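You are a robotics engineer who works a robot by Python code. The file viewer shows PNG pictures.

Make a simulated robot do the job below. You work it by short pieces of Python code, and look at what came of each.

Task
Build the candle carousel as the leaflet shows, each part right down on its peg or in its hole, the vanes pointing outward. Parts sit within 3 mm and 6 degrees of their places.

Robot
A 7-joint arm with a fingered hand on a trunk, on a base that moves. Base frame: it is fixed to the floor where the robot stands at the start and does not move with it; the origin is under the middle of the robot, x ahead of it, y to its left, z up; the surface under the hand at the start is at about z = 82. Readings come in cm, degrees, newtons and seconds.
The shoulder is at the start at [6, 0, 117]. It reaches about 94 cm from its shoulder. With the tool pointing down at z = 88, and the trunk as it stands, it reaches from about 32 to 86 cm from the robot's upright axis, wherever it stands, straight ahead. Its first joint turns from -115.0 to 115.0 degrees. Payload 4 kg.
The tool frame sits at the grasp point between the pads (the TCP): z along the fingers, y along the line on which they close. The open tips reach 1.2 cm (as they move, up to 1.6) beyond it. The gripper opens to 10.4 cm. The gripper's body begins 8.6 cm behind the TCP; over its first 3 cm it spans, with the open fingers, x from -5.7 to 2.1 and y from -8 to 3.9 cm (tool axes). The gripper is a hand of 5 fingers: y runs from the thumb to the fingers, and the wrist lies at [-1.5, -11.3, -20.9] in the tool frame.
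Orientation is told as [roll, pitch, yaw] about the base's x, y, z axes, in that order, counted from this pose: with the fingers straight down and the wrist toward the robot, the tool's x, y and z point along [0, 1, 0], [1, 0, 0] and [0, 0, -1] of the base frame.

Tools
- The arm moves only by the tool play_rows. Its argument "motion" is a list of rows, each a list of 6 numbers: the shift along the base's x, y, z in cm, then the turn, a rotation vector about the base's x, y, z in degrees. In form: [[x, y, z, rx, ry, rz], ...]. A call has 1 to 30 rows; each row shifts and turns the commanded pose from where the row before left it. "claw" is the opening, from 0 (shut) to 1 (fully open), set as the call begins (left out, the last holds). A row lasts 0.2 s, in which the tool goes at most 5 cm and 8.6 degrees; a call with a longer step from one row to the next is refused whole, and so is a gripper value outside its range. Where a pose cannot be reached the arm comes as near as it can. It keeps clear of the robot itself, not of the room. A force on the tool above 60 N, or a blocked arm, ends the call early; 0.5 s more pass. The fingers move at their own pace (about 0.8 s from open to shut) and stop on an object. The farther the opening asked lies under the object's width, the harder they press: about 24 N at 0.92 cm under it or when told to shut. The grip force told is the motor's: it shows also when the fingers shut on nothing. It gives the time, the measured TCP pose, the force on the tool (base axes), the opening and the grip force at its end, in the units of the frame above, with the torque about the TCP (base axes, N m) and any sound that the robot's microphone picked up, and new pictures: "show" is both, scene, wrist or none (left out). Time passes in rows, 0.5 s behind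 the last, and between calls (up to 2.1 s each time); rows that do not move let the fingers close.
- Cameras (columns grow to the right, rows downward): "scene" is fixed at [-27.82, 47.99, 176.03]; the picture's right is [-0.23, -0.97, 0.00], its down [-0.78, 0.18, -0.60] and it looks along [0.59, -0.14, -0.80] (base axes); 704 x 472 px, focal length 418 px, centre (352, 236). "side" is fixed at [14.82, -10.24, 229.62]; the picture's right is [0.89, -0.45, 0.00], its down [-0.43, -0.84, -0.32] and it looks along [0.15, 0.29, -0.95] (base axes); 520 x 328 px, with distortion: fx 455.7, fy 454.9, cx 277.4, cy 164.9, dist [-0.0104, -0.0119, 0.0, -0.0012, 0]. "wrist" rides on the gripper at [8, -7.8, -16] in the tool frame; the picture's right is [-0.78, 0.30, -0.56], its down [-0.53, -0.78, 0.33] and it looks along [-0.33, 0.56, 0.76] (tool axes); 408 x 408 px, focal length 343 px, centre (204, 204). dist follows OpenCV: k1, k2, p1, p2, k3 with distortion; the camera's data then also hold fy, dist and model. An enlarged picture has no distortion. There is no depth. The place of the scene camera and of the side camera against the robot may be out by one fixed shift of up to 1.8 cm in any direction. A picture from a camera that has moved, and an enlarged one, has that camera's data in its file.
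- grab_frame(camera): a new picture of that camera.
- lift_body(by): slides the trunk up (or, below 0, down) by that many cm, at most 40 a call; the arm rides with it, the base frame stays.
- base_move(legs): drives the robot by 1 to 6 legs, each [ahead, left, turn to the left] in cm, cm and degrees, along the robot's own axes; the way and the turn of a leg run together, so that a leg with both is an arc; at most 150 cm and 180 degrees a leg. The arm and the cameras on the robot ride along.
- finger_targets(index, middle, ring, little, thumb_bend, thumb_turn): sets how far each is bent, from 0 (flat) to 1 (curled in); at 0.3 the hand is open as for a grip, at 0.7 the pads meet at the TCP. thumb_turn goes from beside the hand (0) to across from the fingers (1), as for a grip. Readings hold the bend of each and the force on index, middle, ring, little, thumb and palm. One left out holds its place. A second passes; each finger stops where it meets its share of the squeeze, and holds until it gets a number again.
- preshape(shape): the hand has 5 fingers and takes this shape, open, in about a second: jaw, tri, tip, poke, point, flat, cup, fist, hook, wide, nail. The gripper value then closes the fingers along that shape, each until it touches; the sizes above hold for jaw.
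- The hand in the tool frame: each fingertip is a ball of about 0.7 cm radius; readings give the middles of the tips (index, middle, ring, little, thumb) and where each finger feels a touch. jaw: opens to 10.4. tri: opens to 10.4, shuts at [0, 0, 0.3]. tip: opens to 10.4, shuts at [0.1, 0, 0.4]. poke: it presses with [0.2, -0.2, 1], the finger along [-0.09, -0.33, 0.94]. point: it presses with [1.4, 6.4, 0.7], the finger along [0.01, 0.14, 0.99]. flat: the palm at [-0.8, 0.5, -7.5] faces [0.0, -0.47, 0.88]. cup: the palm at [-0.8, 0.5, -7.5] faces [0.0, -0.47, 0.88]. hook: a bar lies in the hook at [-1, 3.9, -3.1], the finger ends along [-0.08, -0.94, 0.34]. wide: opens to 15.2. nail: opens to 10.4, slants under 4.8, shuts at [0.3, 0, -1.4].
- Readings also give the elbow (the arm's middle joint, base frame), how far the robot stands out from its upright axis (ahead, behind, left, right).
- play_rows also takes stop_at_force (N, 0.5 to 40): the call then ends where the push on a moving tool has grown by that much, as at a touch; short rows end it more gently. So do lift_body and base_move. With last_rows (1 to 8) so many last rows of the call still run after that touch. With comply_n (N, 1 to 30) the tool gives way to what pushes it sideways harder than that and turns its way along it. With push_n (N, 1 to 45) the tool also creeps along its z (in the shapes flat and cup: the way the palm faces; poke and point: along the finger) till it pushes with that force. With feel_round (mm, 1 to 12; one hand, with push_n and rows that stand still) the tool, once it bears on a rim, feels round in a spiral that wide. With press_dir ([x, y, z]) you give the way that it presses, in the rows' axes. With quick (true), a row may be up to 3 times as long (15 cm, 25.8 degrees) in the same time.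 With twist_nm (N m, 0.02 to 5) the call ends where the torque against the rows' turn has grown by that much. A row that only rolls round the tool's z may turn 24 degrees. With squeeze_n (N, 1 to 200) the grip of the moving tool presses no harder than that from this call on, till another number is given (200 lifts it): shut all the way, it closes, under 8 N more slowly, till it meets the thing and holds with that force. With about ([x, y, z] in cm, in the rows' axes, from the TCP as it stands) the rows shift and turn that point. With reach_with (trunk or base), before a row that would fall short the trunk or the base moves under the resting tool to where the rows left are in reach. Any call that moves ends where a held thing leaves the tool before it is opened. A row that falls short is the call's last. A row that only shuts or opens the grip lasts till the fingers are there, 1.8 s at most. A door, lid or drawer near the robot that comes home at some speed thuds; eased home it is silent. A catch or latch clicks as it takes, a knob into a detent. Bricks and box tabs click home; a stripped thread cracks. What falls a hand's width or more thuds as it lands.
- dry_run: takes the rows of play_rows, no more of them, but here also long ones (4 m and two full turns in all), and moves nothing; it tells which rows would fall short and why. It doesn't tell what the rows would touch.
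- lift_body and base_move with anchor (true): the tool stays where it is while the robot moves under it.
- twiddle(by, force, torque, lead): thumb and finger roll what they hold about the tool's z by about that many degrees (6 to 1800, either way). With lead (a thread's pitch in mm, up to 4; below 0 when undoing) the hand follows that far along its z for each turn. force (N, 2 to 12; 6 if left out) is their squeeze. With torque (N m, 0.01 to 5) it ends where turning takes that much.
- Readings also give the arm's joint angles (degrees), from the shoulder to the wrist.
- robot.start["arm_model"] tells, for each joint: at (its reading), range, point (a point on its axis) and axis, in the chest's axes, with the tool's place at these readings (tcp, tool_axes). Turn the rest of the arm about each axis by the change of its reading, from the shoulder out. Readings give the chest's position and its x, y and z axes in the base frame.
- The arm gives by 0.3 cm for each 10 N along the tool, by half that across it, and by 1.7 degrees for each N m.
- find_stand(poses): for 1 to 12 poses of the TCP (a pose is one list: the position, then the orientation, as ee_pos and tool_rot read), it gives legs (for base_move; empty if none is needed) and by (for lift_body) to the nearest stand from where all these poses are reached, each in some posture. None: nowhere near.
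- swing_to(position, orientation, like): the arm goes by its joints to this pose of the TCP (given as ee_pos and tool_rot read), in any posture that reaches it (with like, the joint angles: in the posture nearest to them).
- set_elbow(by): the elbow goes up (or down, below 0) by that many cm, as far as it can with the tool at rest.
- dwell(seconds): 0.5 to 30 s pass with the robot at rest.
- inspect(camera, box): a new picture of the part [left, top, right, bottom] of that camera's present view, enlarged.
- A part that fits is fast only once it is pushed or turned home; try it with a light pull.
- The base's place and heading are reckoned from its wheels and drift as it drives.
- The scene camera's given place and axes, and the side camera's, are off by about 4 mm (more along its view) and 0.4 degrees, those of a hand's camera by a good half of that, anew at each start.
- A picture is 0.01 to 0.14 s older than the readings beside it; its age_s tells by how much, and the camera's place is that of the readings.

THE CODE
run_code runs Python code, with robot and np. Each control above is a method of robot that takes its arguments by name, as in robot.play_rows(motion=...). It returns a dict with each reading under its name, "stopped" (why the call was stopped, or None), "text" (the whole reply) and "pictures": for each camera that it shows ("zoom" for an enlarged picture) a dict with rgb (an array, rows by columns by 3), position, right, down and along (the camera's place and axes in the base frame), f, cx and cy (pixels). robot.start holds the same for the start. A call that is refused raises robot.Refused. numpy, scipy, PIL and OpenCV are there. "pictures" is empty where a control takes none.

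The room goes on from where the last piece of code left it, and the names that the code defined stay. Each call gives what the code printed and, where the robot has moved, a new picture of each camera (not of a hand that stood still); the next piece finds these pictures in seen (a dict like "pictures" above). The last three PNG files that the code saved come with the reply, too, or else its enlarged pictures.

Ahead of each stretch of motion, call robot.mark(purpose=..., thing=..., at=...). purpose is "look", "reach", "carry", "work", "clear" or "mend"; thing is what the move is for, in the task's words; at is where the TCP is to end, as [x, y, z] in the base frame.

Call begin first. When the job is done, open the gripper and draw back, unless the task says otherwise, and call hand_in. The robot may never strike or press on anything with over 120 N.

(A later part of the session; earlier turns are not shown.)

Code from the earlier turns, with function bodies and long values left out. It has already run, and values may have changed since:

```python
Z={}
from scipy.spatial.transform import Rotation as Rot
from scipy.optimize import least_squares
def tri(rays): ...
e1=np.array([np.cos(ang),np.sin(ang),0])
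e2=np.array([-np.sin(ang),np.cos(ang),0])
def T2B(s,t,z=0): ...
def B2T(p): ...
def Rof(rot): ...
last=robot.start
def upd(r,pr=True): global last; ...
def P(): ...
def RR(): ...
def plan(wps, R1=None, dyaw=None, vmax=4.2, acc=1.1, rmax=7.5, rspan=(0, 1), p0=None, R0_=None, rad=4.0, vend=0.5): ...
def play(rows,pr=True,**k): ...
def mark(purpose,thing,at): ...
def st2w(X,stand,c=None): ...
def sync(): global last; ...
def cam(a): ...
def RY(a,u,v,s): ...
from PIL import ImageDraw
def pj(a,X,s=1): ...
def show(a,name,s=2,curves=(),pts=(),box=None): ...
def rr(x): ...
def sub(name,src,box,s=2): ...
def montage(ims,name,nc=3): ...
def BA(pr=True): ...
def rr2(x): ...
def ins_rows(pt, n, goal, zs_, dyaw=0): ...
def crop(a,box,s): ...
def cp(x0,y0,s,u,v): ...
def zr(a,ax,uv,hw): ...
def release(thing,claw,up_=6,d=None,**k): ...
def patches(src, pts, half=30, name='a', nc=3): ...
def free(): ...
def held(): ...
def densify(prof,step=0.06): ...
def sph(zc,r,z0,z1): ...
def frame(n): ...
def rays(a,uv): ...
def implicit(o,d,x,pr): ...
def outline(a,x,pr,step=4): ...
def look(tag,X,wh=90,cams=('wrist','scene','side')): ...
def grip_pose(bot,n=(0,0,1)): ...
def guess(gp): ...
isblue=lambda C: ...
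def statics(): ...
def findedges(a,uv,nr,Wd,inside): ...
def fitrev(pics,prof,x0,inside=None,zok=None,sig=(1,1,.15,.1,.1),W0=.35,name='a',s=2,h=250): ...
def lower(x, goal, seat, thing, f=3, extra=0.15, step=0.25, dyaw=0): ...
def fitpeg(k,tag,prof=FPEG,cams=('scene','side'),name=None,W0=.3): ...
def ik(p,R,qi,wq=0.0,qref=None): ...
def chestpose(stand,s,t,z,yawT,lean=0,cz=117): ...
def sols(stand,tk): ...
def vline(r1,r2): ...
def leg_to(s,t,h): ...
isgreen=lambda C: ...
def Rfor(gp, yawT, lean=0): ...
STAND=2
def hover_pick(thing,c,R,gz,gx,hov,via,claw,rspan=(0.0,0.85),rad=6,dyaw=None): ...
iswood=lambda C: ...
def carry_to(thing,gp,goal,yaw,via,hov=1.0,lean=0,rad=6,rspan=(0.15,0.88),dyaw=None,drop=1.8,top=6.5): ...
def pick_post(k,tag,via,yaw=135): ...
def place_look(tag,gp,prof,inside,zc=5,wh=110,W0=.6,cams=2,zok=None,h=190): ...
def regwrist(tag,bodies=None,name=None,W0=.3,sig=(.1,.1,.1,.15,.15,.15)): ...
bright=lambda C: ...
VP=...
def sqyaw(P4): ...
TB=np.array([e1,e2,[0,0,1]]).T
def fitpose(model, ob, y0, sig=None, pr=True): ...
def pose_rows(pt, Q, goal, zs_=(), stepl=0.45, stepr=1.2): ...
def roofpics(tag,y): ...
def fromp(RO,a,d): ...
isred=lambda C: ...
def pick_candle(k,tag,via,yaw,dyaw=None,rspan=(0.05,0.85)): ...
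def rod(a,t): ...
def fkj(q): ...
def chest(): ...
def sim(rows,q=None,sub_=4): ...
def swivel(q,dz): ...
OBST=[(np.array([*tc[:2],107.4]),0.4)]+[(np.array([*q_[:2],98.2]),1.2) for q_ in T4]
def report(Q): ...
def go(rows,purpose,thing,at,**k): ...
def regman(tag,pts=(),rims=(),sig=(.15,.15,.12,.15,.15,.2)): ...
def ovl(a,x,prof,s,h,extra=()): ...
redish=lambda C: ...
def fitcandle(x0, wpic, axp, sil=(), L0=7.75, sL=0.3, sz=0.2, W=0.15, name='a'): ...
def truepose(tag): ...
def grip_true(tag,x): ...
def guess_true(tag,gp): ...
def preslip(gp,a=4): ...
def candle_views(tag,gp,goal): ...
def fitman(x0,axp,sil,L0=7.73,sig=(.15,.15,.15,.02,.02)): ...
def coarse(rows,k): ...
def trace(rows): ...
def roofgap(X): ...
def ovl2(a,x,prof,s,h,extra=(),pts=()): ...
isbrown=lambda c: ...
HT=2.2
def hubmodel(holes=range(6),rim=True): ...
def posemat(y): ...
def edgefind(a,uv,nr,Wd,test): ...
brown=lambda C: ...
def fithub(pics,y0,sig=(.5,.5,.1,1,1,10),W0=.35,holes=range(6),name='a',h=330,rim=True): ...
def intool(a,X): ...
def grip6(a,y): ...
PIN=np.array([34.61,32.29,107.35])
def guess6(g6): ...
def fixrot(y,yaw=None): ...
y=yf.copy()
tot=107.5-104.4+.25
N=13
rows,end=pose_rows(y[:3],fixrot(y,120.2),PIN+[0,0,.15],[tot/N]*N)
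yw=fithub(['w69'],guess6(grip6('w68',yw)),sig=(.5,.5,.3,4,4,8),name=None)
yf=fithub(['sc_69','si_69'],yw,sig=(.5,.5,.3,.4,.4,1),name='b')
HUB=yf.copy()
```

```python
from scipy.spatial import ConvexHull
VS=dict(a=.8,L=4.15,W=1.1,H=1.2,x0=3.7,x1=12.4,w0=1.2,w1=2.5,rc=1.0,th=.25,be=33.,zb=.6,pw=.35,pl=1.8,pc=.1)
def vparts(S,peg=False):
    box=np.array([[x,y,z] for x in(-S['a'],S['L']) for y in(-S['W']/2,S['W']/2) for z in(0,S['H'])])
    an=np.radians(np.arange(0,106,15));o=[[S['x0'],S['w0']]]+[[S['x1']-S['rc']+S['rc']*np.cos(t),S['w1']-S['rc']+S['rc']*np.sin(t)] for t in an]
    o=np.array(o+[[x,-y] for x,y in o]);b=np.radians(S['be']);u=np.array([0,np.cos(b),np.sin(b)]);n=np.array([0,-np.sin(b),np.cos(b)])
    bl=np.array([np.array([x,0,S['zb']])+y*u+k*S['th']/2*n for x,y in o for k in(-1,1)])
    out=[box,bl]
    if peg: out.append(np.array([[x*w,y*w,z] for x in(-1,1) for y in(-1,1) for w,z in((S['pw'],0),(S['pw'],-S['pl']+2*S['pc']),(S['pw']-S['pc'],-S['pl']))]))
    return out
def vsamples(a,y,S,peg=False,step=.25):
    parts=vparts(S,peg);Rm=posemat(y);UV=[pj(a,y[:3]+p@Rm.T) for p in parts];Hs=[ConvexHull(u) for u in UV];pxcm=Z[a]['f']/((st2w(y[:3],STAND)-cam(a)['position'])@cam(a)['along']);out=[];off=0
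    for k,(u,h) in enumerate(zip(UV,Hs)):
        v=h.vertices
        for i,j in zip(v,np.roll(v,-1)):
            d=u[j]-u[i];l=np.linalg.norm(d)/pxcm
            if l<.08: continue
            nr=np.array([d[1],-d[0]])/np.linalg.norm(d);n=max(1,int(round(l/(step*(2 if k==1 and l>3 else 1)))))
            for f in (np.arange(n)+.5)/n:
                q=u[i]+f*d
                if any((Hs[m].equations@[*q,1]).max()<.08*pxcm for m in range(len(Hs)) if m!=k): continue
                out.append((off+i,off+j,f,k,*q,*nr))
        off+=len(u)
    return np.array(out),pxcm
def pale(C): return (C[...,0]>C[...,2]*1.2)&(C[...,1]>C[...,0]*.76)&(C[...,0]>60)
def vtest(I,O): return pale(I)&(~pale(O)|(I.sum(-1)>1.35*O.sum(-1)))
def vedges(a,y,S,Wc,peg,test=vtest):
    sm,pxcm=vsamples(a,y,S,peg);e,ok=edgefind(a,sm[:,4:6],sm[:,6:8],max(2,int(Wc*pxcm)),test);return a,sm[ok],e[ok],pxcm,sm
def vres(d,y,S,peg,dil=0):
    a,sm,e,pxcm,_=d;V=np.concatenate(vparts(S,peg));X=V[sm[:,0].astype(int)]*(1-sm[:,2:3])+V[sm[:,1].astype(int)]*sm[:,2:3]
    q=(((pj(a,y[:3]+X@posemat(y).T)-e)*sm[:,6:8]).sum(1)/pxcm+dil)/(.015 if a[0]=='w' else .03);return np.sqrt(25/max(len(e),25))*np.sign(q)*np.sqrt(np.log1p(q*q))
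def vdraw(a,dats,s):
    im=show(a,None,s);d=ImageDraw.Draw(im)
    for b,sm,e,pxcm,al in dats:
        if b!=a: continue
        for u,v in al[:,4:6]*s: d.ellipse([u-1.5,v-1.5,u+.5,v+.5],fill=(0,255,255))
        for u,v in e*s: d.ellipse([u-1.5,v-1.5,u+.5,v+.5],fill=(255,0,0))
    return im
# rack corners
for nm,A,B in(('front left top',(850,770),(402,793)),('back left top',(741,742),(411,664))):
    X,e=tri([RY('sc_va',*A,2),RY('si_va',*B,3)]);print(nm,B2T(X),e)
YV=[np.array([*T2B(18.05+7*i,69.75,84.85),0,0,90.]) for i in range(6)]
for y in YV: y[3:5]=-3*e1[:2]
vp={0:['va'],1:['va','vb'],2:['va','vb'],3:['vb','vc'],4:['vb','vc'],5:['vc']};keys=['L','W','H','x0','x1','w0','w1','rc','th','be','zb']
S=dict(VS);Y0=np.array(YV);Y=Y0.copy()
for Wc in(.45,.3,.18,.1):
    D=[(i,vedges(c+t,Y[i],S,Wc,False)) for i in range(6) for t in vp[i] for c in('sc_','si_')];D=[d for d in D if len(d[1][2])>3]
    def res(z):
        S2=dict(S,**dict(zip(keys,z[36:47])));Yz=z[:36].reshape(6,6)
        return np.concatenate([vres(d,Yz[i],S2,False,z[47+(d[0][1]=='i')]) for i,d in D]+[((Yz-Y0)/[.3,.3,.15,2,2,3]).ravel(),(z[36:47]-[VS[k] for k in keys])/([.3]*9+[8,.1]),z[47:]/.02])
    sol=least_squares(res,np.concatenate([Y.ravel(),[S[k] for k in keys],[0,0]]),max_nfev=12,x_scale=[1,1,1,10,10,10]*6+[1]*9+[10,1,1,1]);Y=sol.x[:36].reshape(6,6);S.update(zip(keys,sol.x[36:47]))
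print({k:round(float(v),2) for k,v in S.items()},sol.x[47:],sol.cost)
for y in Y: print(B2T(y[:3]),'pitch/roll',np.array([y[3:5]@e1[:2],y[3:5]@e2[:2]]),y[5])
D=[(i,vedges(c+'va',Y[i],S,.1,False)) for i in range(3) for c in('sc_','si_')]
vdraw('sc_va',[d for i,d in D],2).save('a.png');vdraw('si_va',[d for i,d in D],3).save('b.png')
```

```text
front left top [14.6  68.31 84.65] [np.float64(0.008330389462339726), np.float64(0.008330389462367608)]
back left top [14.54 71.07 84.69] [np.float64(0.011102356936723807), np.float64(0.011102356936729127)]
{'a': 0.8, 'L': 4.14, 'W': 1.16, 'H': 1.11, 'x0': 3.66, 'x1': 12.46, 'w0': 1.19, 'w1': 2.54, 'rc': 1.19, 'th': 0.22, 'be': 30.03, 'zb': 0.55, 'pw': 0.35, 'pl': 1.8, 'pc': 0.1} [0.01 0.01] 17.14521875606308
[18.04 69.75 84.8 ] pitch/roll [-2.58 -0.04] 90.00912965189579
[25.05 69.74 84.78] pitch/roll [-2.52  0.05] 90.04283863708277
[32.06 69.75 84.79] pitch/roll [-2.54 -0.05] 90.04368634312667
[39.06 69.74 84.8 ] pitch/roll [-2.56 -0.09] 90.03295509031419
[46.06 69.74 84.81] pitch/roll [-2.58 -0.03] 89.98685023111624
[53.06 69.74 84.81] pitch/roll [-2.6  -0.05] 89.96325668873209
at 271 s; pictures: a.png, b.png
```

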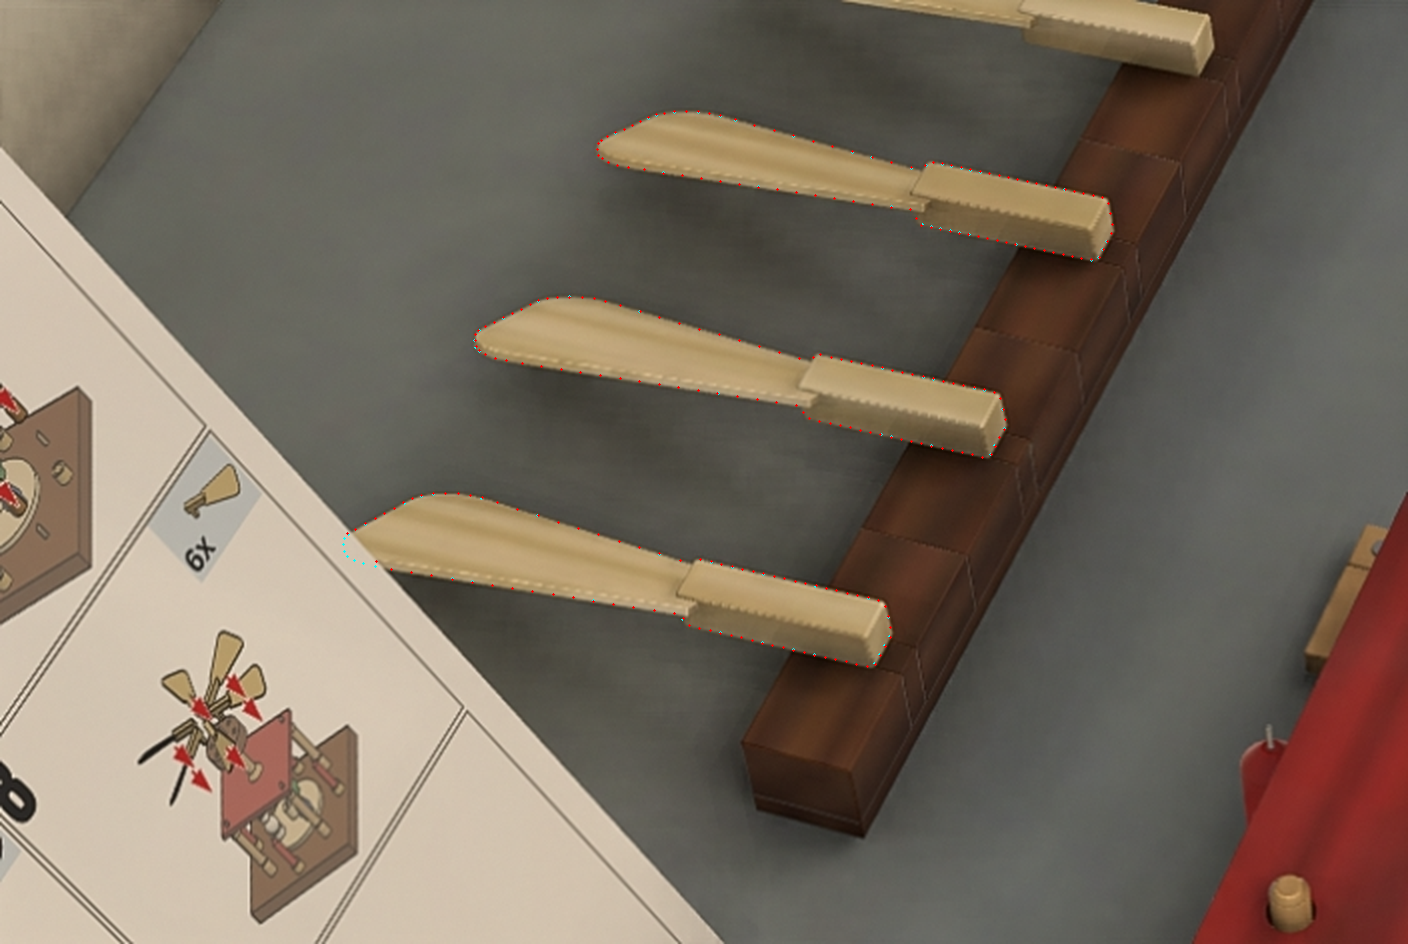

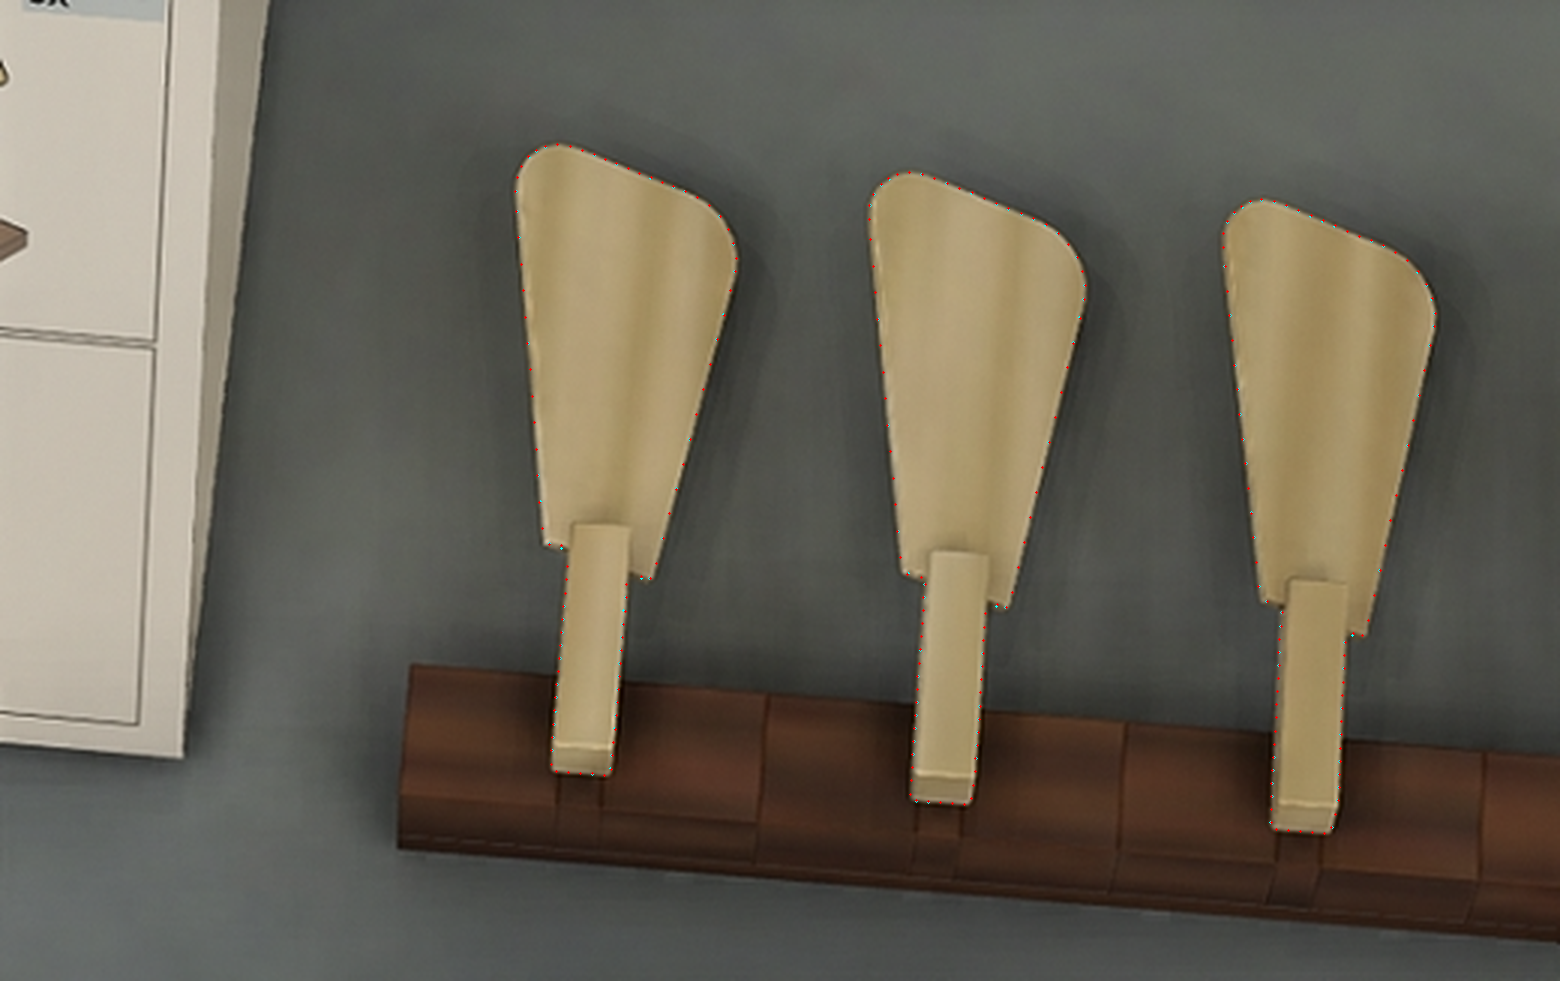

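```python
YV=[y.copy() for y in Y];VS=dict(S);GX=1.35;GZ=.70
HC=np.array([34.58,32.28,104.41])
def vgrasp(y,typ):
    # tool pose that pinches the shank; typ 'A': vane along -x of the tool, 'B': along +x
    M=posemat(y);sg=-1 if typ=='A' else 1;x=sg*M[:,0];z=-M[:,2];Rt=np.array([x,np.cross(z,x),z]).T
    return y[:3]+M@[GX,0,GZ]-Rt@[0,0,.37],Rt
def seat(phi,hub=None):
    hub=np.array([*HC,0,0,0]) if hub is None else hub;k=round((phi-hub[5])/60);a=np.radians(60*k)
    return np.array([*(hub[:3]+posemat(hub)@[3*np.cos(a),3*np.sin(a),HT]),hub[3],hub[4],hub[5]+60*k])
def yawof(R): v=TB.T@R[:,1];return np.degrees(np.arctan2(v[1],v[0]))
OBST=[o for o in OBST]+[(HC+[0,0,3]+r*(np.cos(a)*e1+np.sin(a)*e2),rr) for a in np.radians(np.arange(0,360,60)) for r,rr in((8,1.5),(13,2.5))]
sync()
def to_rack(p,R,i,typ,hov=3.5):
    g,Rg=vgrasp(YV[i],typ);s_,t_,_=B2T(g);top=max(p[2],112.5)
    mid=T2B(*(0.25*B2T(p)[:2]+0.75*np.array([max(s_,24),t_-2])),top-1)
    return plan([mid,g+[0,0,hov+5],g+[0,0,hov]],Rg,p0=p,R0_=R,rad=8,vmax=4.0,acc=.9,vend=.3,rspan=(0.02,.85),dyaw=(180 if typ=='A' else 0)-((yawof(R)+90)%360-90)),g,Rg
p=P()+[0,0,4.5];rows0=[[0,0,4.5,0,0,0]];Q0=sim(rows0)
r1,g,Rg=to_rack(p,RR(),0,'A');Q=sim(r1,Q0[-1]);report(Q);print(Q[::2].round());print(robot.dry_run(motion=rows0+r1)['text'])
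qf=Q0[-1].copy();qf[4]-=180;qf[5]*=-1;qf[6]+=180;Qf=sim(r1,qf);report(Qf);print(Qf[::2].round())
```

```text
end [  27.   94.   84.   43.  129.  -76. -259.] elbow [ 40.  40. 115.] least limit margin [ 29.  39.  39.  25.  32.  37. -87.] max step 13.0 arm clearance 6.1
[[  83.   21.  108.  127.  132.  -28. -139.]
 [  75.   25.   98.  123.  131.  -28. -146.]
 [  66.   41.   89.  113.  129.  -35. -165.]
 [  59.   58.   89.   98.  130.  -48. -190.]
 [  51.   70.   88.   83.  131.  -59. -213.]
 [  42.   79.   87.   69.  131.  -68. -232.]
 [  32.   87.   86.   52.  130.  -77. -251.]
 [  27.   92.   84.   44.  129.  -77. -258.]
 [  27.   94.   84.   43.  129.  -76. -259.]]
would fall short: row 7, 8, 9, 10, 11, 12, 13, 14 (row 7: joint 7 at its end (1 is at the shoulder); short by 1.0 cm and 2.0 degrees; another posture of the arm reaches the last pose; with reach_with the robot looks for a place from which the rows are in reach)
fingertips at the last pose, as now bent (base frame): [[51.2, 50.8, 89.0], [52.1, 52.4, 88.9], [54.7, 53.0, 95.9], [55.4, 54.0, 96.3], [54.1, 50.1, 89.1]]
end [ 27.  94.  84.  43. -51.  76. -79.] elbow [ 40.  40. 115.] least limit margin [ 29.  39.  39.  25. 113.  37.  93.] max step 13.0 arm clearance 6.1
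[[ 83.  21. 108. 127. -48.  28.  41.]
 [ 75.  25.  98. 123. -49.  28.  34.]
 [ 66.  41.  89. 113. -51.  35.  15.]
 [ 59.  58.  89.  98. -50.  48. -10.]
 [ 51.  70.  88.  83. -49.  59. -32.]
 [ 42.  79.  87.  69. -49.  68. -52.]
 [ 32.  87.  86.  52. -49.  77. -71.]
 [ 27.  92.  84.  44. -51.  77. -78.]
 [ 27.  94.  84.  43. -51.  76. -79.]]
at 271 s; pictures: scene, wrist, side
```

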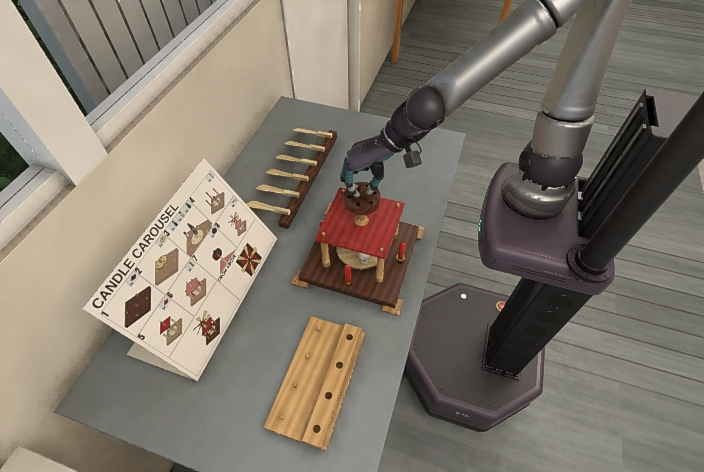

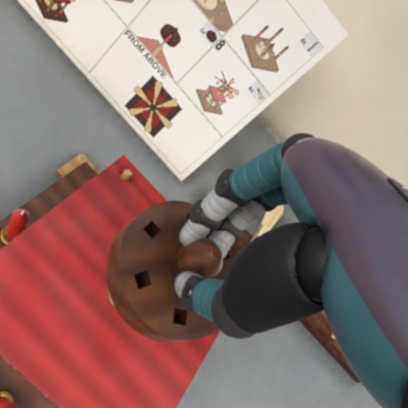

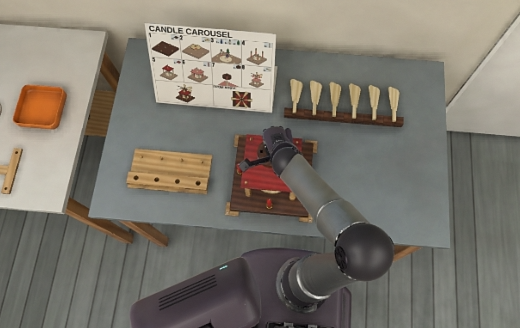

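```python
def toolfor(yv,typ): return vgrasp(yv,typ)
def yawc(R,lo=-60): return (yawof(R)-lo)%360+lo
def to_rack(p,R,i,typ,hov=3.5,rspan=(0.02,.85)):
    g,Rg=vgrasp(YV[i],typ);s_,t_,_=B2T(g);a=B2T(p)[:2];b=np.array([max(s_,22),t_-3]);mid=T2B(*(0.2*a+0.8*b),111)
    return plan([mid,g+[0,0,hov+5],g+[0,0,hov]],Rg,p0=p,R0_=R,rad=8,vmax=4.0,acc=.9,vend=.3,rspan=rspan,dyaw=yawc(Rg)-yawc(R)),g,Rg
def to_hub(p,R,tgt,Rt,rspan=(.2,.88)):
    s_,t_,_=B2T(p);a=B2T(tgt)[:2];b=np.array([max(s_,22),t_-2]);mid=T2B(*(0.2*a+0.8*b),114)
    return plan([p+[0,0,8],mid,tgt+[0,0,3.5],tgt],Rt,p0=p,R0_=R,rad=6,vmax=3.8,acc=.7,vend=.3,rspan=rspan,dyaw=yawc(Rt)-yawc(R))
def simseq(seq,q,p,R,pr=True):
    allrows=[]
    for i,typ,phi in seq:
        r1,g,Rg=to_rack(p,R,i,typ,hov=0);Q=sim(r1,q);print('v%d%s'%(i+1,typ),end=' ');report(Q)
        t,Rt=vgrasp(seat(phi),typ);r2=to_hub(g,Rg,t+[0,0,3.5],Rt);Q=sim(r2,Q[-1]);print('   ->%d'%phi,end=' ');report(Q)
        q=Q[-1];p=t+[0,0,3.5];R=Rt;allrows+=[r1,r2]
    return allrows
p=P()+[0,0,4.5]
for q in(Q0[-1],qf):
    print('start',q.round());ar=simseq([(3,'B',120),(4,'B',180),(5,'B',240),(0,'A',60),(1,'A',0),(2,'A',300)],q,p,RR())
print(robot.dry_run(motion=rows0+coarse(ar[0],2)+coarse(ar[1],2))['text'])
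```

```text
start [  83.   21.  108.  127.  132.  -28. -139.]
v4B end [ 16.  76.  29.  54. 109. -72. -63.] elbow [ 34.  42. 126.] least limit margin [29. 34. 39. 25. 32. 39. 31.] max step 11.0 arm clearance 5.3
   ->120 end [  8.  26.  53. 104. 123. -81. -55.] elbow [ 26.  24. 149.] least limit margin [89. 40. 93. 48. 39. 33. 97.] max step 5.0 arm clearance 5.3
v5B end [ 22.  77.  27.  51. 108. -69. -69.] elbow [ 37.  41. 125.] least limit margin [85. 43. 94. 48. 41. 34. 97.] max step 5.0 arm clearance 8.9
   ->180 end [  66.  -15.   88.  124.  177.  -22. -151.] elbow [ 16.   5. 151.] least limit margin [ 43.   3.  59.  28. -14.  39.  14.] max step 27.0 arm clearance 8.9
v6B end [ 177.  -88.  120.   45.  208.  -55. -109.] elbow [ 22.  44. 118.] least limit margin [-65. -70.  27.  28. -44.  58.  14.] max step 12.0 arm clearance 1.9
   ->240 end [ 165.    0.  171.  125.  227.  -41. -266.] elbow [ 24.   9. 152.] least limit margin [-65. -70. -24.  27. -63.  55. -96.] max step 10.0 arm clearance 1.9
v1A end [ 182.  -79.  172.   41.  227.  -73. -293.] elbow [ 25.  43. 124.] least limit margin [ -70.  -61.  -25.   27.  -65.   40. -121.] max step 9.0 arm clearance 4.2
   ->60 end [ 170.  -11.  166.  112.  229.  -49. -273.] elbow [ 23.  16. 151.] least limit margin [ -70.  -61.  -25.   39.  -65.   38. -121.] max step 10.0 arm clearance 4.2
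v2A end [ 188.  -81.  170.   37.  227.  -78. -296.] elbow [ 29.  43. 123.] least limit margin [ -76.  -63.  -23.   35.  -66.   35. -124.] max step 10.0 arm clearance 6.1
   ->0 end [ 139.    6.  153.  129.  150.  -22. -142.] elbow [ 27.   6. 152.] least limit margin [ -76.  -63.  -23.   23.  -69.   33. -124.] max step 32.0 arm clearance 6.1
v3A end [ 193.  -86.  163.   27.  231.  -86. -298.] elbow [ 32.  43. 120.] least limit margin [ -81.  -68.  -16.   23.  -74.   27. -126.] max step 35.0 arm clearance 5.9
   ->300 end [  75.  -56.   78.  120.  205.  -58. -125.] elbow [ -4.   1. 137.] least limit margin [ -81.  -68.  -16.   25.  -75.   25. -126.] max step 16.0 arm clearance 5.9
start [ 83.  21. 108. 127. -48.  28.  41.]
v4B end [ 16.  76.  29.  54. -71.  72. 117.] elbow [ 34.  42. 126.] least limit margin [29. 34. 39. 25. 93. 39. 55.] max step 11.0 arm clearance 5.3
   ->120 end [  8.  26.  53. 104. -57.  81. 125.] elbow [ 26.  24. 149.] least limit margin [89. 40. 93. 48. 93. 33. 47.] max step 5.0 arm clearance 5.3
v5B end [ 22.  77.  27.  51. -72.  69. 111.] elbow [ 37.  41. 125.] least limit margin [85. 43. 94. 48. 92. 34. 47.] max step 5.0 arm clearance 8.9
   ->180 end [ 66. -15.  88. 124.  -3.  22.  29.] elbow [ 16.   5. 151.] least limit margin [43.  3. 59. 28. 92. 39. 61.] max step 27.0 arm clearance 8.9
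v6B end [177. -88. 120.  45.  28.  55.  71.] elbow [ 22.  44. 118.] least limit margin [-65. -70.  27.  28. 136.  58. 101.] max step 12.0 arm clearance 1.9
   ->240 end [165.   0. 171. 125.  47.  41. -86.] elbow [ 24.   9. 152.] least limit margin [-65. -70. -24.  27. 117.  55.  84.] max step 10.0 arm clearance 1.9
v1A end [ 182.  -79.  172.   41.   47.   73. -113.] elbow [ 25.  43. 124.] least limit margin [-70. -61. -25.  27. 115.  40.  59.] max step 9.0 arm clearance 4.2
   ->60 end [170. -11. 166. 112.  49.  49. -93.] elbow [ 23.  16. 151.] least limit margin [-70. -61. -25.  39. 115.  38.  59.] max step 10.0 arm clearance 4.2
v2A end [ 188.  -81.  170.   37.   47.   78. -116.] elbow [ 29.  43. 123.] least limit margin [-76. -63. -23.  35. 114.  35.  56.] max step 10.0 arm clearance 6.1
   ->0 end [139.   6. 153. 129. -30.  22.  38.] elbow [ 27.   6. 152.] least limit margin [-76. -63. -23.  23. 111.  33.  56.] max step 32.0 arm clearance 6.1
v3A end [ 193.  -86.  163.   27.   51.   86. -118.] elbow [ 32.  43. 120.] least limit margin [-81. -68. -16.  23. 106.  27.  54.] max step 35.0 arm clearance 5.9
   ->300 end [ 75. -56.  78. 120.  25.  58.  55.] elbow [ -4.   1. 137.] least limit margin [-81. -68. -16.  25. 105.  25.  54.] max step 16.0 arm clearance 5.9
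every row is in reach
fingertips at the last pose, as now bent (base frame): [[36.1, 37.3, 110.9], [36.2, 35.5, 110.9], [34.2, 34.0, 117.9], [34.1, 32.8, 118.4], [33.3, 36.5, 111.0]]
at 271 s; pictures: scene, wrist, side
```

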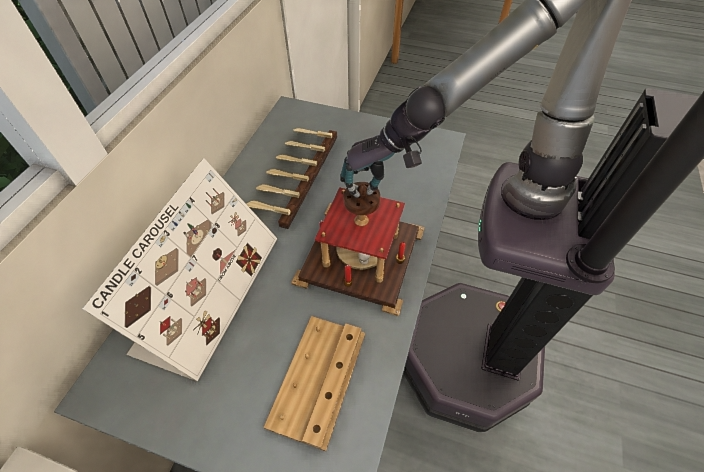

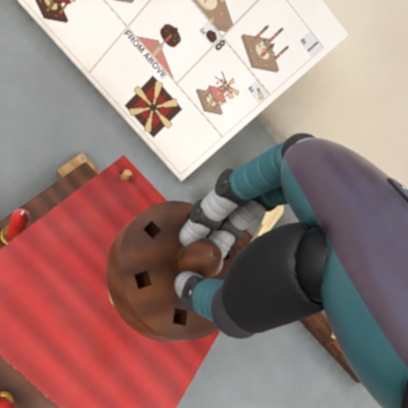

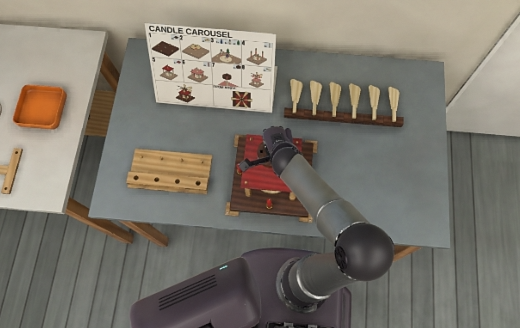

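```python
def solve(q,p,R,dzc=0):
    cp_,C=chest();cp_=cp_+[0,0,dzc];q=np.array(q,float);pt=C.T@(p-cp_);Rt=C.T@R
    for it in range(60):
        a,b,J,_=fkj(q);e=np.concatenate([pt-a,Rot.from_matrix(Rt@b.T).as_rotvec()*30]);J=J*np.array([1,1,1,30,30,30])[:,None];dq=np.degrees(J.T@np.linalg.solve(J@J.T+1*np.eye(6),e));q=q+dq*min(1,8/max(np.abs(dq).max(),1e-6))
    return q,np.linalg.norm(e)
def jpath(qa,qb,dzc=0,n=8):
    cp_,C=chest();cp_=cp_+[0,0,dzc]
    for u in np.linspace(0,1,n+1):
        a,b,J,pts=fkj(qa+(qb-qa)*u);R=C@b;print('  ',B2T(C@a+cp_).round(),'yaw %.0f'%yawc(R),'z axis',(TB.T@R[:,2]).round(2),'elbow',B2T(C@pts[3]+cp_).round())
qa=np.array(last['joint angles']);g,Rg=vgrasp(YV[0],'A')
for seed in ([0,70,-10,50,47,73,-113],[15,70,20,50,20,70,-105]):
  for tp in (g+[0,0,12],g+[0,0,20]+3*e1-4*e2):
    qb,e=solve(seed,tp,Rg,6);print(qb.round(),e);jpath(qa,qb,6)
```

```text
[   1.   72.  -10.   44.   48.   76. -110.] 1.581464152809425e-14
   [ 13.  46. 114.] yaw 107 z axis [-0.02  0.01 -1.  ] elbow [ 32.  12. 157.]
   [ 11.  56. 121.] yaw 108 z axis [-0.22  0.22 -0.95] elbow [ 35.  15. 156.]
   [ 12.  64. 125.] yaw 110 z axis [-0.35  0.37 -0.86] elbow [ 38.  20. 154.]
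   [ 14.  70. 125.] yaw 114 z axis [-0.42  0.45 -0.79] elbow [ 38.  24. 151.]
   [ 16.  75. 123.] yaw 124 z axis [-0.46  0.46 -0.76] elbow [ 38.  29. 149.]
   [ 16.  77. 118.] yaw 137 z axis [-0.45  0.41 -0.79] elbow [ 36.  33. 145.]
   [ 16.  76. 111.] yaw 152 z axis [-0.4   0.29 -0.87] elbow [ 33.  37. 142.]
   [ 17.  74. 104.] yaw 166 z axis [-0.26  0.12 -0.96] elbow [ 29.  40. 138.]
   [18. 71. 98.] yaw 180 z axis [ 0.   -0.04 -1.  ] elbow [ 25.  42. 134.]
[   3.   58.  -11.   58.   46.   79. -113.] 1.2609224029665555e-14
   [ 13.  46. 114.] yaw 107 z axis [-0.02  0.01 -1.  ] elbow [ 32.  12. 157.]
   [ 11.  54. 120.] yaw 110 z axis [-0.19  0.21 -0.96] elbow [ 35.  15. 156.]
   [ 12.  62. 123.] yaw 113 z axis [-0.3   0.36 -0.88] elbow [ 36.  18. 155.]
   [ 13.  67. 125.] yaw 120 z axis [-0.38  0.43 -0.82] elbow [ 37.  22. 153.]
   [ 14.  70. 124.] yaw 130 z axis [-0.41  0.45 -0.79] elbow [ 36.  26. 151.]
   [ 15.  72. 120.] yaw 144 z axis [-0.42  0.4  -0.82] elbow [ 35.  30. 149.]
   [ 16.  72. 115.] yaw 157 z axis [-0.37  0.28 -0.89] elbow [ 33.  33. 147.]
   [ 18.  70. 110.] yaw 169 z axis [-0.23  0.13 -0.96] elbow [ 29.  36. 144.]
   [ 21.  67. 106.] yaw 180 z axis [ 0.   -0.04 -1.  ] elbow [ 26.  39. 142.]
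[  12.   73.   19.   44.   19.   71. -102.] 2.88079037420003e-14
   [ 13.  46. 114.] yaw 107 z axis [-0.02  0.01 -1.  ] elbow [ 32.  12. 157.]
   [ 10.  55. 121.] yaw 112 z axis [-0.21  0.24 -0.95] elbow [ 36.  15. 156.]
   [ 10.  63. 127.] yaw 117 z axis [-0.35  0.39 -0.85] elbow [ 38.  19. 154.]
   [ 10.  68. 129.] yaw 125 z axis [-0.44  0.47 -0.77] elbow [ 40.  23. 151.]
   [ 11.  73. 128.] yaw 136 z axis [-0.49  0.47 -0.73] elbow [ 40.  28. 148.]
   [ 12.  75. 123.] yaw 149 z axis [-0.49  0.41 -0.77] elbow [ 39.  32. 145.]
   [ 13.  75. 115.] yaw 161 z axis [-0.43  0.29 -0.86] elbow [ 37.  36. 141.]
   [ 14.  74. 106.] yaw 171 z axis [-0.27  0.12 -0.96] elbow [ 34.  39. 138.]
   [18. 71. 98.] yaw 180 z axis [ 0.   -0.04 -1.  ] elbow [ 31.  42. 133.]
[  18.   59.   20.   58.   20.   72. -102.] 3.489369059452509e-14
   [ 13.  46. 114.] yaw 107 z axis [-0.02  0.01 -1.  ] elbow [ 32.  12. 157.]
   [ 10.  54. 120.] yaw 112 z axis [-0.18  0.23 -0.96] elbow [ 35.  15. 156.]
   [ 10.  61. 126.] yaw 119 z axis [-0.3   0.38 -0.87] elbow [ 37.  18. 155.]
   [ 10.  65. 128.] yaw 128 z axis [-0.39  0.45 -0.8 ] elbow [ 38.  21. 153.]
   [ 11.  68. 128.] yaw 140 z axis [-0.44  0.45 -0.77] elbow [ 39.  24. 151.]
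   [ 12.  70. 125.] yaw 153 z axis [-0.45  0.39 -0.8 ] elbow [ 38.  28. 149.]
   [ 13.  70. 119.] yaw 164 z axis [-0.39  0.28 -0.88] elbow [ 37.  32. 147.]
   [ 16.  69. 112.] yaw 172 z axis [-0.24  0.13 -0.96] elbow [ 36.  35. 144.]
   [ 21.  67. 106.] yaw 180 z axis [ 0.   -0.04 -1.  ] elbow [ 33.  38. 141.]
at 271 s; pictures: none, as the robot has not moved
```

```python
sync();mark('clear','hub',P()+[0,0,5]);play([[0]*6],claw=0.33,pr=False);print(last['finger forces'],last['gripper opening'] if 'gripper opening' in last else '')
assert free(),last['text']
upd(robot.lift_body(by=5),True);sync();print(chest()[0],last['joint angles'])
pics=look('70',HC+[0,0,2],wh=80);HUB=fithub(['sc_70','si_70'],HUB,sig=(.2,.2,.2,1,1,8),name='a')
qa=np.array(last['joint angles']);g,Rg=vgrasp(YV[0],'A');tp=g+[0,0,16]+2*e1-2.5*e2;qb,e=solve([3,58,-11,58,46,79,-113],tp,Rg);print(qb.round());jpath(qa,qb)
for seq in ([(0,'A',60),(1,'A',0),(2,'A',300),(3,'B',120),(4,'B',180),(5,'B',240)],[(0,'A',60),(3,'B',240),(1,'A',0),(4,'B',180),(2,'A',300),(5,'B',120)]):
    print();ar=simseq(seq,qb,tp,Rg)
```

```text
[0.0, 0.0, 0.1, 0.2, 0.0, 0.0] 
t 274.3 pos [ 34.58  32.26 113.12] T [ 12.47  45.62 113.12] rot [1.1, -0.7, 75.2] F [0.6, -0.5, -0.3] M [-0.01, -0.01, 0.01] gap 3.45 grip 0.0 ff [0.1, 0.1, 0.0, 0.0, 0.0, 0.0] stop None
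[ 22.16 -10.2  122.12] [68.1, 14.6, 88.3, 130.6, 127.7, -16.2, -134.5]
hub [ 34.57  32.27 104.41   0.09  -0.14 120.15] T [ 12.45  45.62 104.41] sd [0.01 0.01 0.01 0.28 0.24 0.17] [('sc_70', 97), ('si_70', 26)] dil [-0. -0.] cost 1.3
[   2.   63.  -10.   53.   47.   78. -112.]
   [ 13.  45. 113.] yaw 107 z axis [-0.02  0.01 -1.  ] elbow [ 32.  12. 156.]
   [ 11.  55. 119.] yaw 109 z axis [-0.2   0.21 -0.96] elbow [ 35.  15. 155.]
   [ 12.  62. 123.] yaw 112 z axis [-0.32  0.35 -0.88] elbow [ 37.  19. 153.]
   [ 14.  68. 124.] yaw 118 z axis [-0.39  0.43 -0.81] elbow [ 37.  23. 152.]
   [ 15.  72. 122.] yaw 128 z axis [-0.43  0.45 -0.79] elbow [ 37.  27. 149.]
   [ 16.  73. 118.] yaw 142 z axis [-0.43  0.39 -0.81] elbow [ 35.  31. 147.]
   [ 16.  73. 112.] yaw 155 z axis [-0.38  0.28 -0.88] elbow [ 33.  35. 144.]
   [ 18.  71. 106.] yaw 168 z axis [-0.24  0.12 -0.96] elbow [ 30.  38. 141.]
   [ 20.  69. 102.] yaw 180 z axis [ 0.   -0.05 -1.  ] elbow [ 25.  40. 138.]

v1A end [   2.   86.   -9.   35.   48.   72. -113.] elbow [ 25.  44. 125.] least limit margin [109.  69. 136.  33. 116.  33.  59.] max step 5.0 arm clearance 4.3
   ->60 end [ -10.   17.  -13.  115.   57.   44. -103.] elbow [ 23.  19. 156.] least limit margin [102.  33. 132.  33. 107.  41.  59.] max step 10.0 arm clearance 4.3
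v2A end [   8.   89.  -10.   30.   48.   77. -116.] elbow [ 29.  44. 123.] least limit margin [102.  35. 133.  28. 107.  37.  56.] max step 10.0 arm clearance 6.3
   ->0 end [-77.   6. -67. 133. -13.   9.  25.] elbow [ 21.  10. 157.] least limit margin [  6.  20.  53.  19. 107.  36.  56.] max step 32.0 arm clearance 6.3
v3A end [  18.   94.    8.   17.   26.   83. -113.] elbow [ 35.  42. 119.] least limit margin [ 35.  24.  80.  15. 116.  32.  59.] max step 32.0 arm clearance 7.3
   ->300 end [-102.   46.  -86.  123.   12.   47.   72.] elbow [ -0.   4. 147.] least limit margin [  8.  35.  57.  15. 121.  32.  59.] max step 19.0 arm clearance 7.3
v4B end [-18.  91. -58.  49.  27.  57.  83.] elbow [ 13.  42. 121.] least limit margin [ 10.  63.  61.  29. 137.  57.  89.] max step 9.0 arm clearance -1.1
   ->120 end [-87.  49. -75. 106.  14.  52.  74.] elbow [ -2.  10. 145.] least limit margin [ 24.  64.  69.  46. 137.  55.  89.] max step 7.0 arm clearance -1.1
v5B end [-10.  92. -57.  46.  26.  54.  79.] elbow [ 18.  43. 121.] least limit margin [ 25.  63.  72.  44. 138.  60.  93.] max step 7.0 arm clearance 2.4
   ->180 end [-90.  17. -66. 127.  -9.  13.  38.] elbow [ 14.   9. 156.] least limit margin [ 16.  27.  73.  25. 138.  58.  93.] max step 12.0 arm clearance 2.4
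v6B end [ -0.  92. -54.  39.  21.  53.  77.] elbow [ 24.  44. 121.] least limit margin [ 22.  33.  81.  25. 143.  61.  95.] max step 8.0 arm clearance 3.9
   ->240 end [ 19.   8.  27. 128.  53.  32. -95.] elbow [ 26.  13. 157.] least limit margin [ 85.  22.  91.  24. 111.  60.  77.] max step 12.0 arm clearance 3.9

v1A end [   2.   86.   -9.   35.   48.   72. -113.] elbow [ 25.  44. 125.] least limit margin [109.  69. 136.  33. 116.  33.  59.] max step 5.0 arm clearance 4.3
   ->60 end [ -10.   17.  -13.  115.   57.   44. -103.] elbow [ 23.  19. 156.] least limit margin [102.  33. 132.  33. 107.  41.  59.] max step 10.0 arm clearance 4.3
v4B end [-21.  99. -75.  49.  48.  61.  76.] elbow [ 12.  41. 117.] least limit margin [ 76.  35.  71.  37. 103.  52.  68.] max step 11.0 arm clearance -3.2
   ->240 end [ -31.    7.  -25.  128.   61.   37. -101.] elbow [ 22.  13. 157.] least limit margin [ 70.  23.  69.  24. 103.  50.  71.] max step 10.0 arm clearance -3.2
v2A end [   5.   89.  -21.   30.   59.   80. -118.] elbow [ 27.  44. 123.] least limit margin [ 81.  25. 119.  24. 103.  34.  52.] max step 10.0 arm clearance 5.7
   ->0 end [-87.  12. -79. 133.  25.   9. -11.] elbow [ 17.   9. 156.] least limit margin [12. 30. 54. 19. 99. 33. 54.] max step 25.0 arm clearance 5.7
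v5B end [-13.  97. -72.  46.  45.  58.  73.] elbow [ 17.  43. 118.] least limit margin [ 25.  29.  68.  19. 119.  55.  99.] max step 10.0 arm clearance 0.5
   ->180 end [-98.  25. -78. 127.  33.  15.  -1.] elbow [  9.   7. 154.] least limit margin [  9.  37.  60.  25. 119.  53.  99.] max step 10.0 arm clearance 0.5
v3A end [  15.   94.  -12.   17.   47.   85. -116.] elbow [ 33.  43. 119.] least limit margin [ 14.  32.  69.  15. 104.  30.  54.] max step 29.0 arm clearance 6.2
   ->300 end [-102.   62.  -95.  123.   34.   53.   53.] elbow [ -6.   2. 139.] least limit margin [ 10.  39.  48.  15. 105.  29.  55.] max step 16.0 arm clearance 6.2
v6B end [ -3.  98. -71.  39.  42.  57.  70.] elbow [ 22.  44. 118.] least limit margin [ 10.  57.  52.  29. 122.  58. 102.] max step 8.0 arm clearance 1.1
   ->120 end [-90.  64. -88. 106.  35.  58.  57.] elbow [ -7.   9. 137.] least limit margin [ 22.  57.  56.  37. 122.  55. 102.] max step 7.0 arm clearance 1.1
at 274 s; pictures: scene, wrist, side, a.png
```

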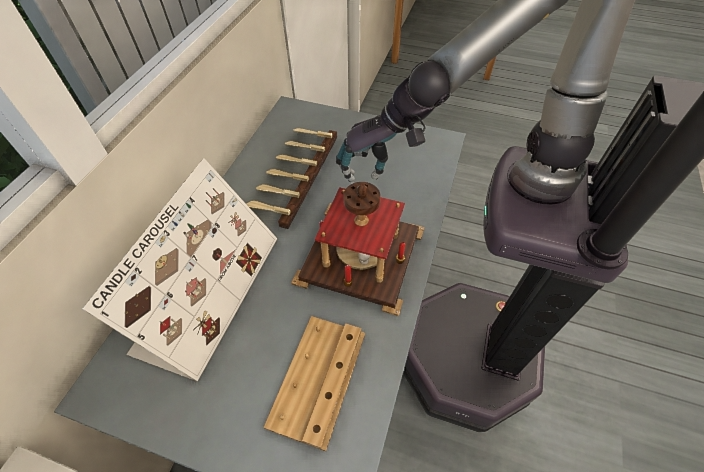

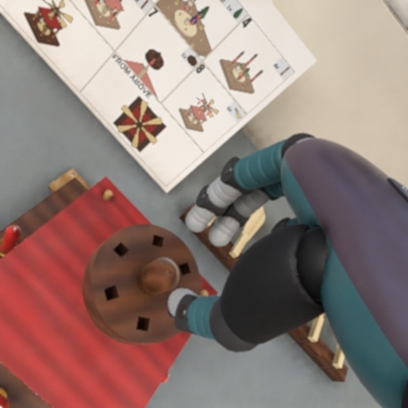

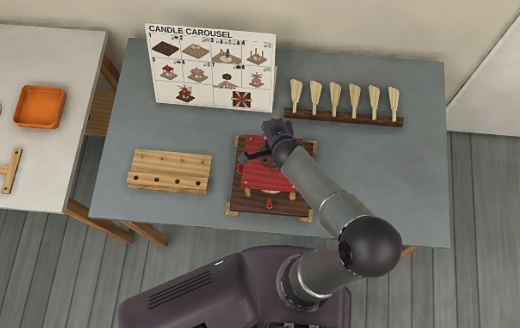

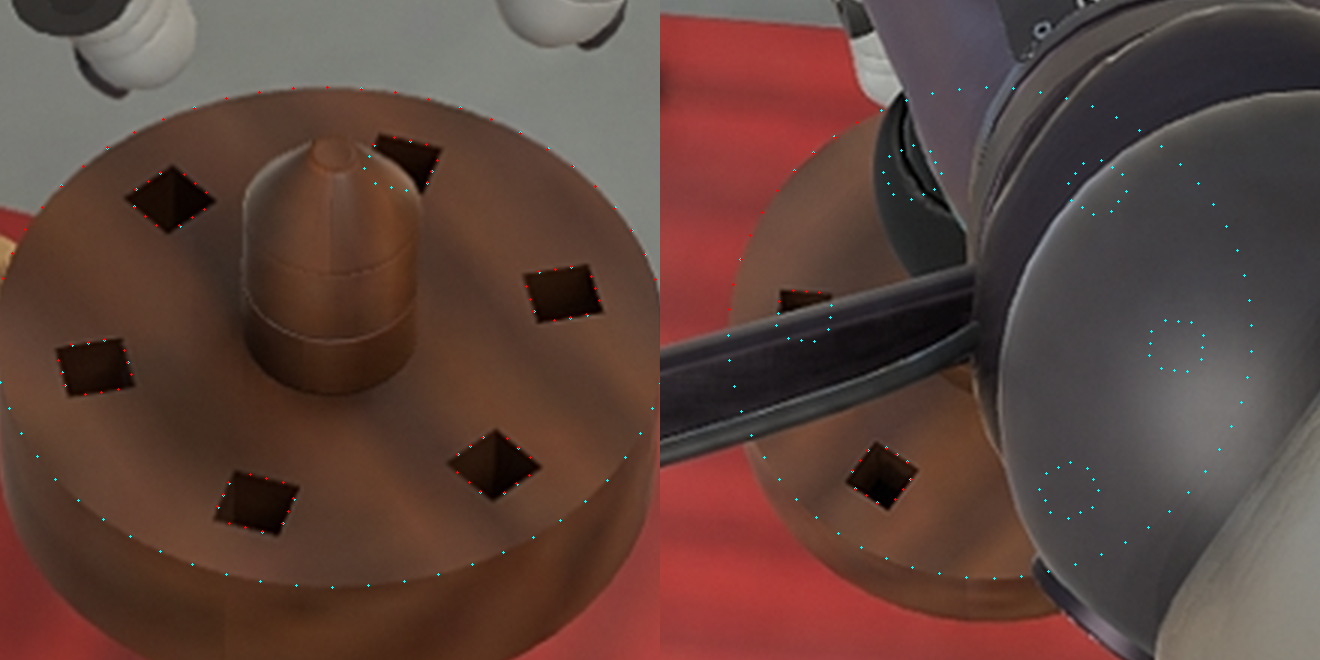

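```python
OB0=OBST[:5]
def setobst(phis):
    global OBST
    OBST=OB0+[(HC+[0,0,4],1.4)]+[(HC+[0,0,2.8]+r*(np.cos(a)*e1+np.sin(a)*e2),rr) for a in np.radians(phis) for r,rr in((8,1.5),(13.2,2.5))]
SEQ=[(0,'A',300),(3,'B',120),(4,'B',180),(5,'B',240),(1,'A',0),(2,'A',60)]
q,p_,R_=qb,tp,Rg
for n,(i,typ,phi) in enumerate(SEQ):
    setobst([s[2] for s in SEQ[:n]])
    r1,g1,R1=to_rack(p_,R_,i,typ,hov=0);Q=sim(r1,q);print('v%d%s'%(i+1,typ),end=' ');report(Q)
    t,Rt=vgrasp(seat(phi),typ);r2=to_hub(g1,R1,t+[0,0,3.5],Rt);Q=sim(r2,Q[-1]);print('   ->%d'%phi,end=' ');report(Q);q=Q[-1];p_=t+[0,0,3.5];R_=Rt
setobst([])
rpy=Rot.from_matrix(Rg@Rof([0,0,0]).T).as_euler('xyz',degrees=True);print(rpy,np.abs(Rof(rpy)-Rg).max(),tp)
```

```text
v1A end [   2.   86.   -9.   35.   48.   72. -113.] elbow [ 25.  44. 125.] least limit margin [109.  69. 136.  33. 116.  33.  59.] max step 5.0 arm clearance 12.6
   ->300 end [-102.   63.  -96.  123.   35.   54.   52.] elbow [ -6.   2. 138.] least limit margin [ 10.  43.  48.  29. 104.  41.  59.] max step 14.0 arm clearance 12.6
v4B end [-21.  97. -72.  49.  44.  60.  77.] elbow [ 12.  41. 118.] least limit margin [ 10.  58.  51.  29. 120.  53.  95.] max step 8.0 arm clearance 1.4
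   ->120 end [-90.  65. -89. 106.  36.  58.  56.] elbow [ -7.   9. 137.] least limit margin [ 22.  58.  55.  46. 120.  51.  95.] max step 7.0 arm clearance 1.4
v5B end [-13.  97. -72.  46.  44.  58.  73.] elbow [ 17.  43. 118.] least limit margin [ 22.  58.  58.  44. 120.  55.  99.] max step 7.0 arm clearance 3.7
   ->180 end [-97.  25. -78. 127.  32.  15.   0.] elbow [ 10.   7. 154.] least limit margin [  9.  37.  60.  25. 120.  54.  99.] max step 10.0 arm clearance 3.7
v6B end [ -3.  98. -73.  39.  44.  57.  70.] elbow [ 22.  43. 117.] least limit margin [ 15.  41.  69.  25. 120.  57. 102.] max step 8.0 arm clearance 4.2
   ->240 end [ -20.    7.  -14.  128.   59.   36. -100.] elbow [ 23.  13. 157.] least limit margin [ 84.  22.  73.  24. 105.  55.  72.] max step 10.0 arm clearance 4.2
v2A end [   7.   89.  -13.   30.   51.   78. -116.] elbow [ 29.  44. 123.] least limit margin [ 92.  25. 129.  24. 105.  36.  54.] max step 10.0 arm clearance 10.1
   ->0 end [-82.   8. -72. 133.   0.   8.  13.] elbow [ 19.  10. 157.] least limit margin [ 10.  24.  55.  19. 105.  35.  56.] max step 31.0 arm clearance 10.1
v3A end [  17.   94.    1.   17.   33.   84. -114.] elbow [ 34.  42. 119.] least limit margin [ 30.  25.  75.  15. 111.  31.  57.] max step 30.0 arm clearance 7.0
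   ->60 end [  6.  17.   5. 115.  51.  40. -99.] elbow [ 25.  19. 156.] least limit margin [ 95.  33. 142.  15. 113.  31.  58.] max step 10.0 arm clearance 7.0
[  2.58   0.03 148.31] 5.551115123125783e-16 [ 53.12  47.88 101.81]
at 274 s; pictures: none, as the robot has not moved
```

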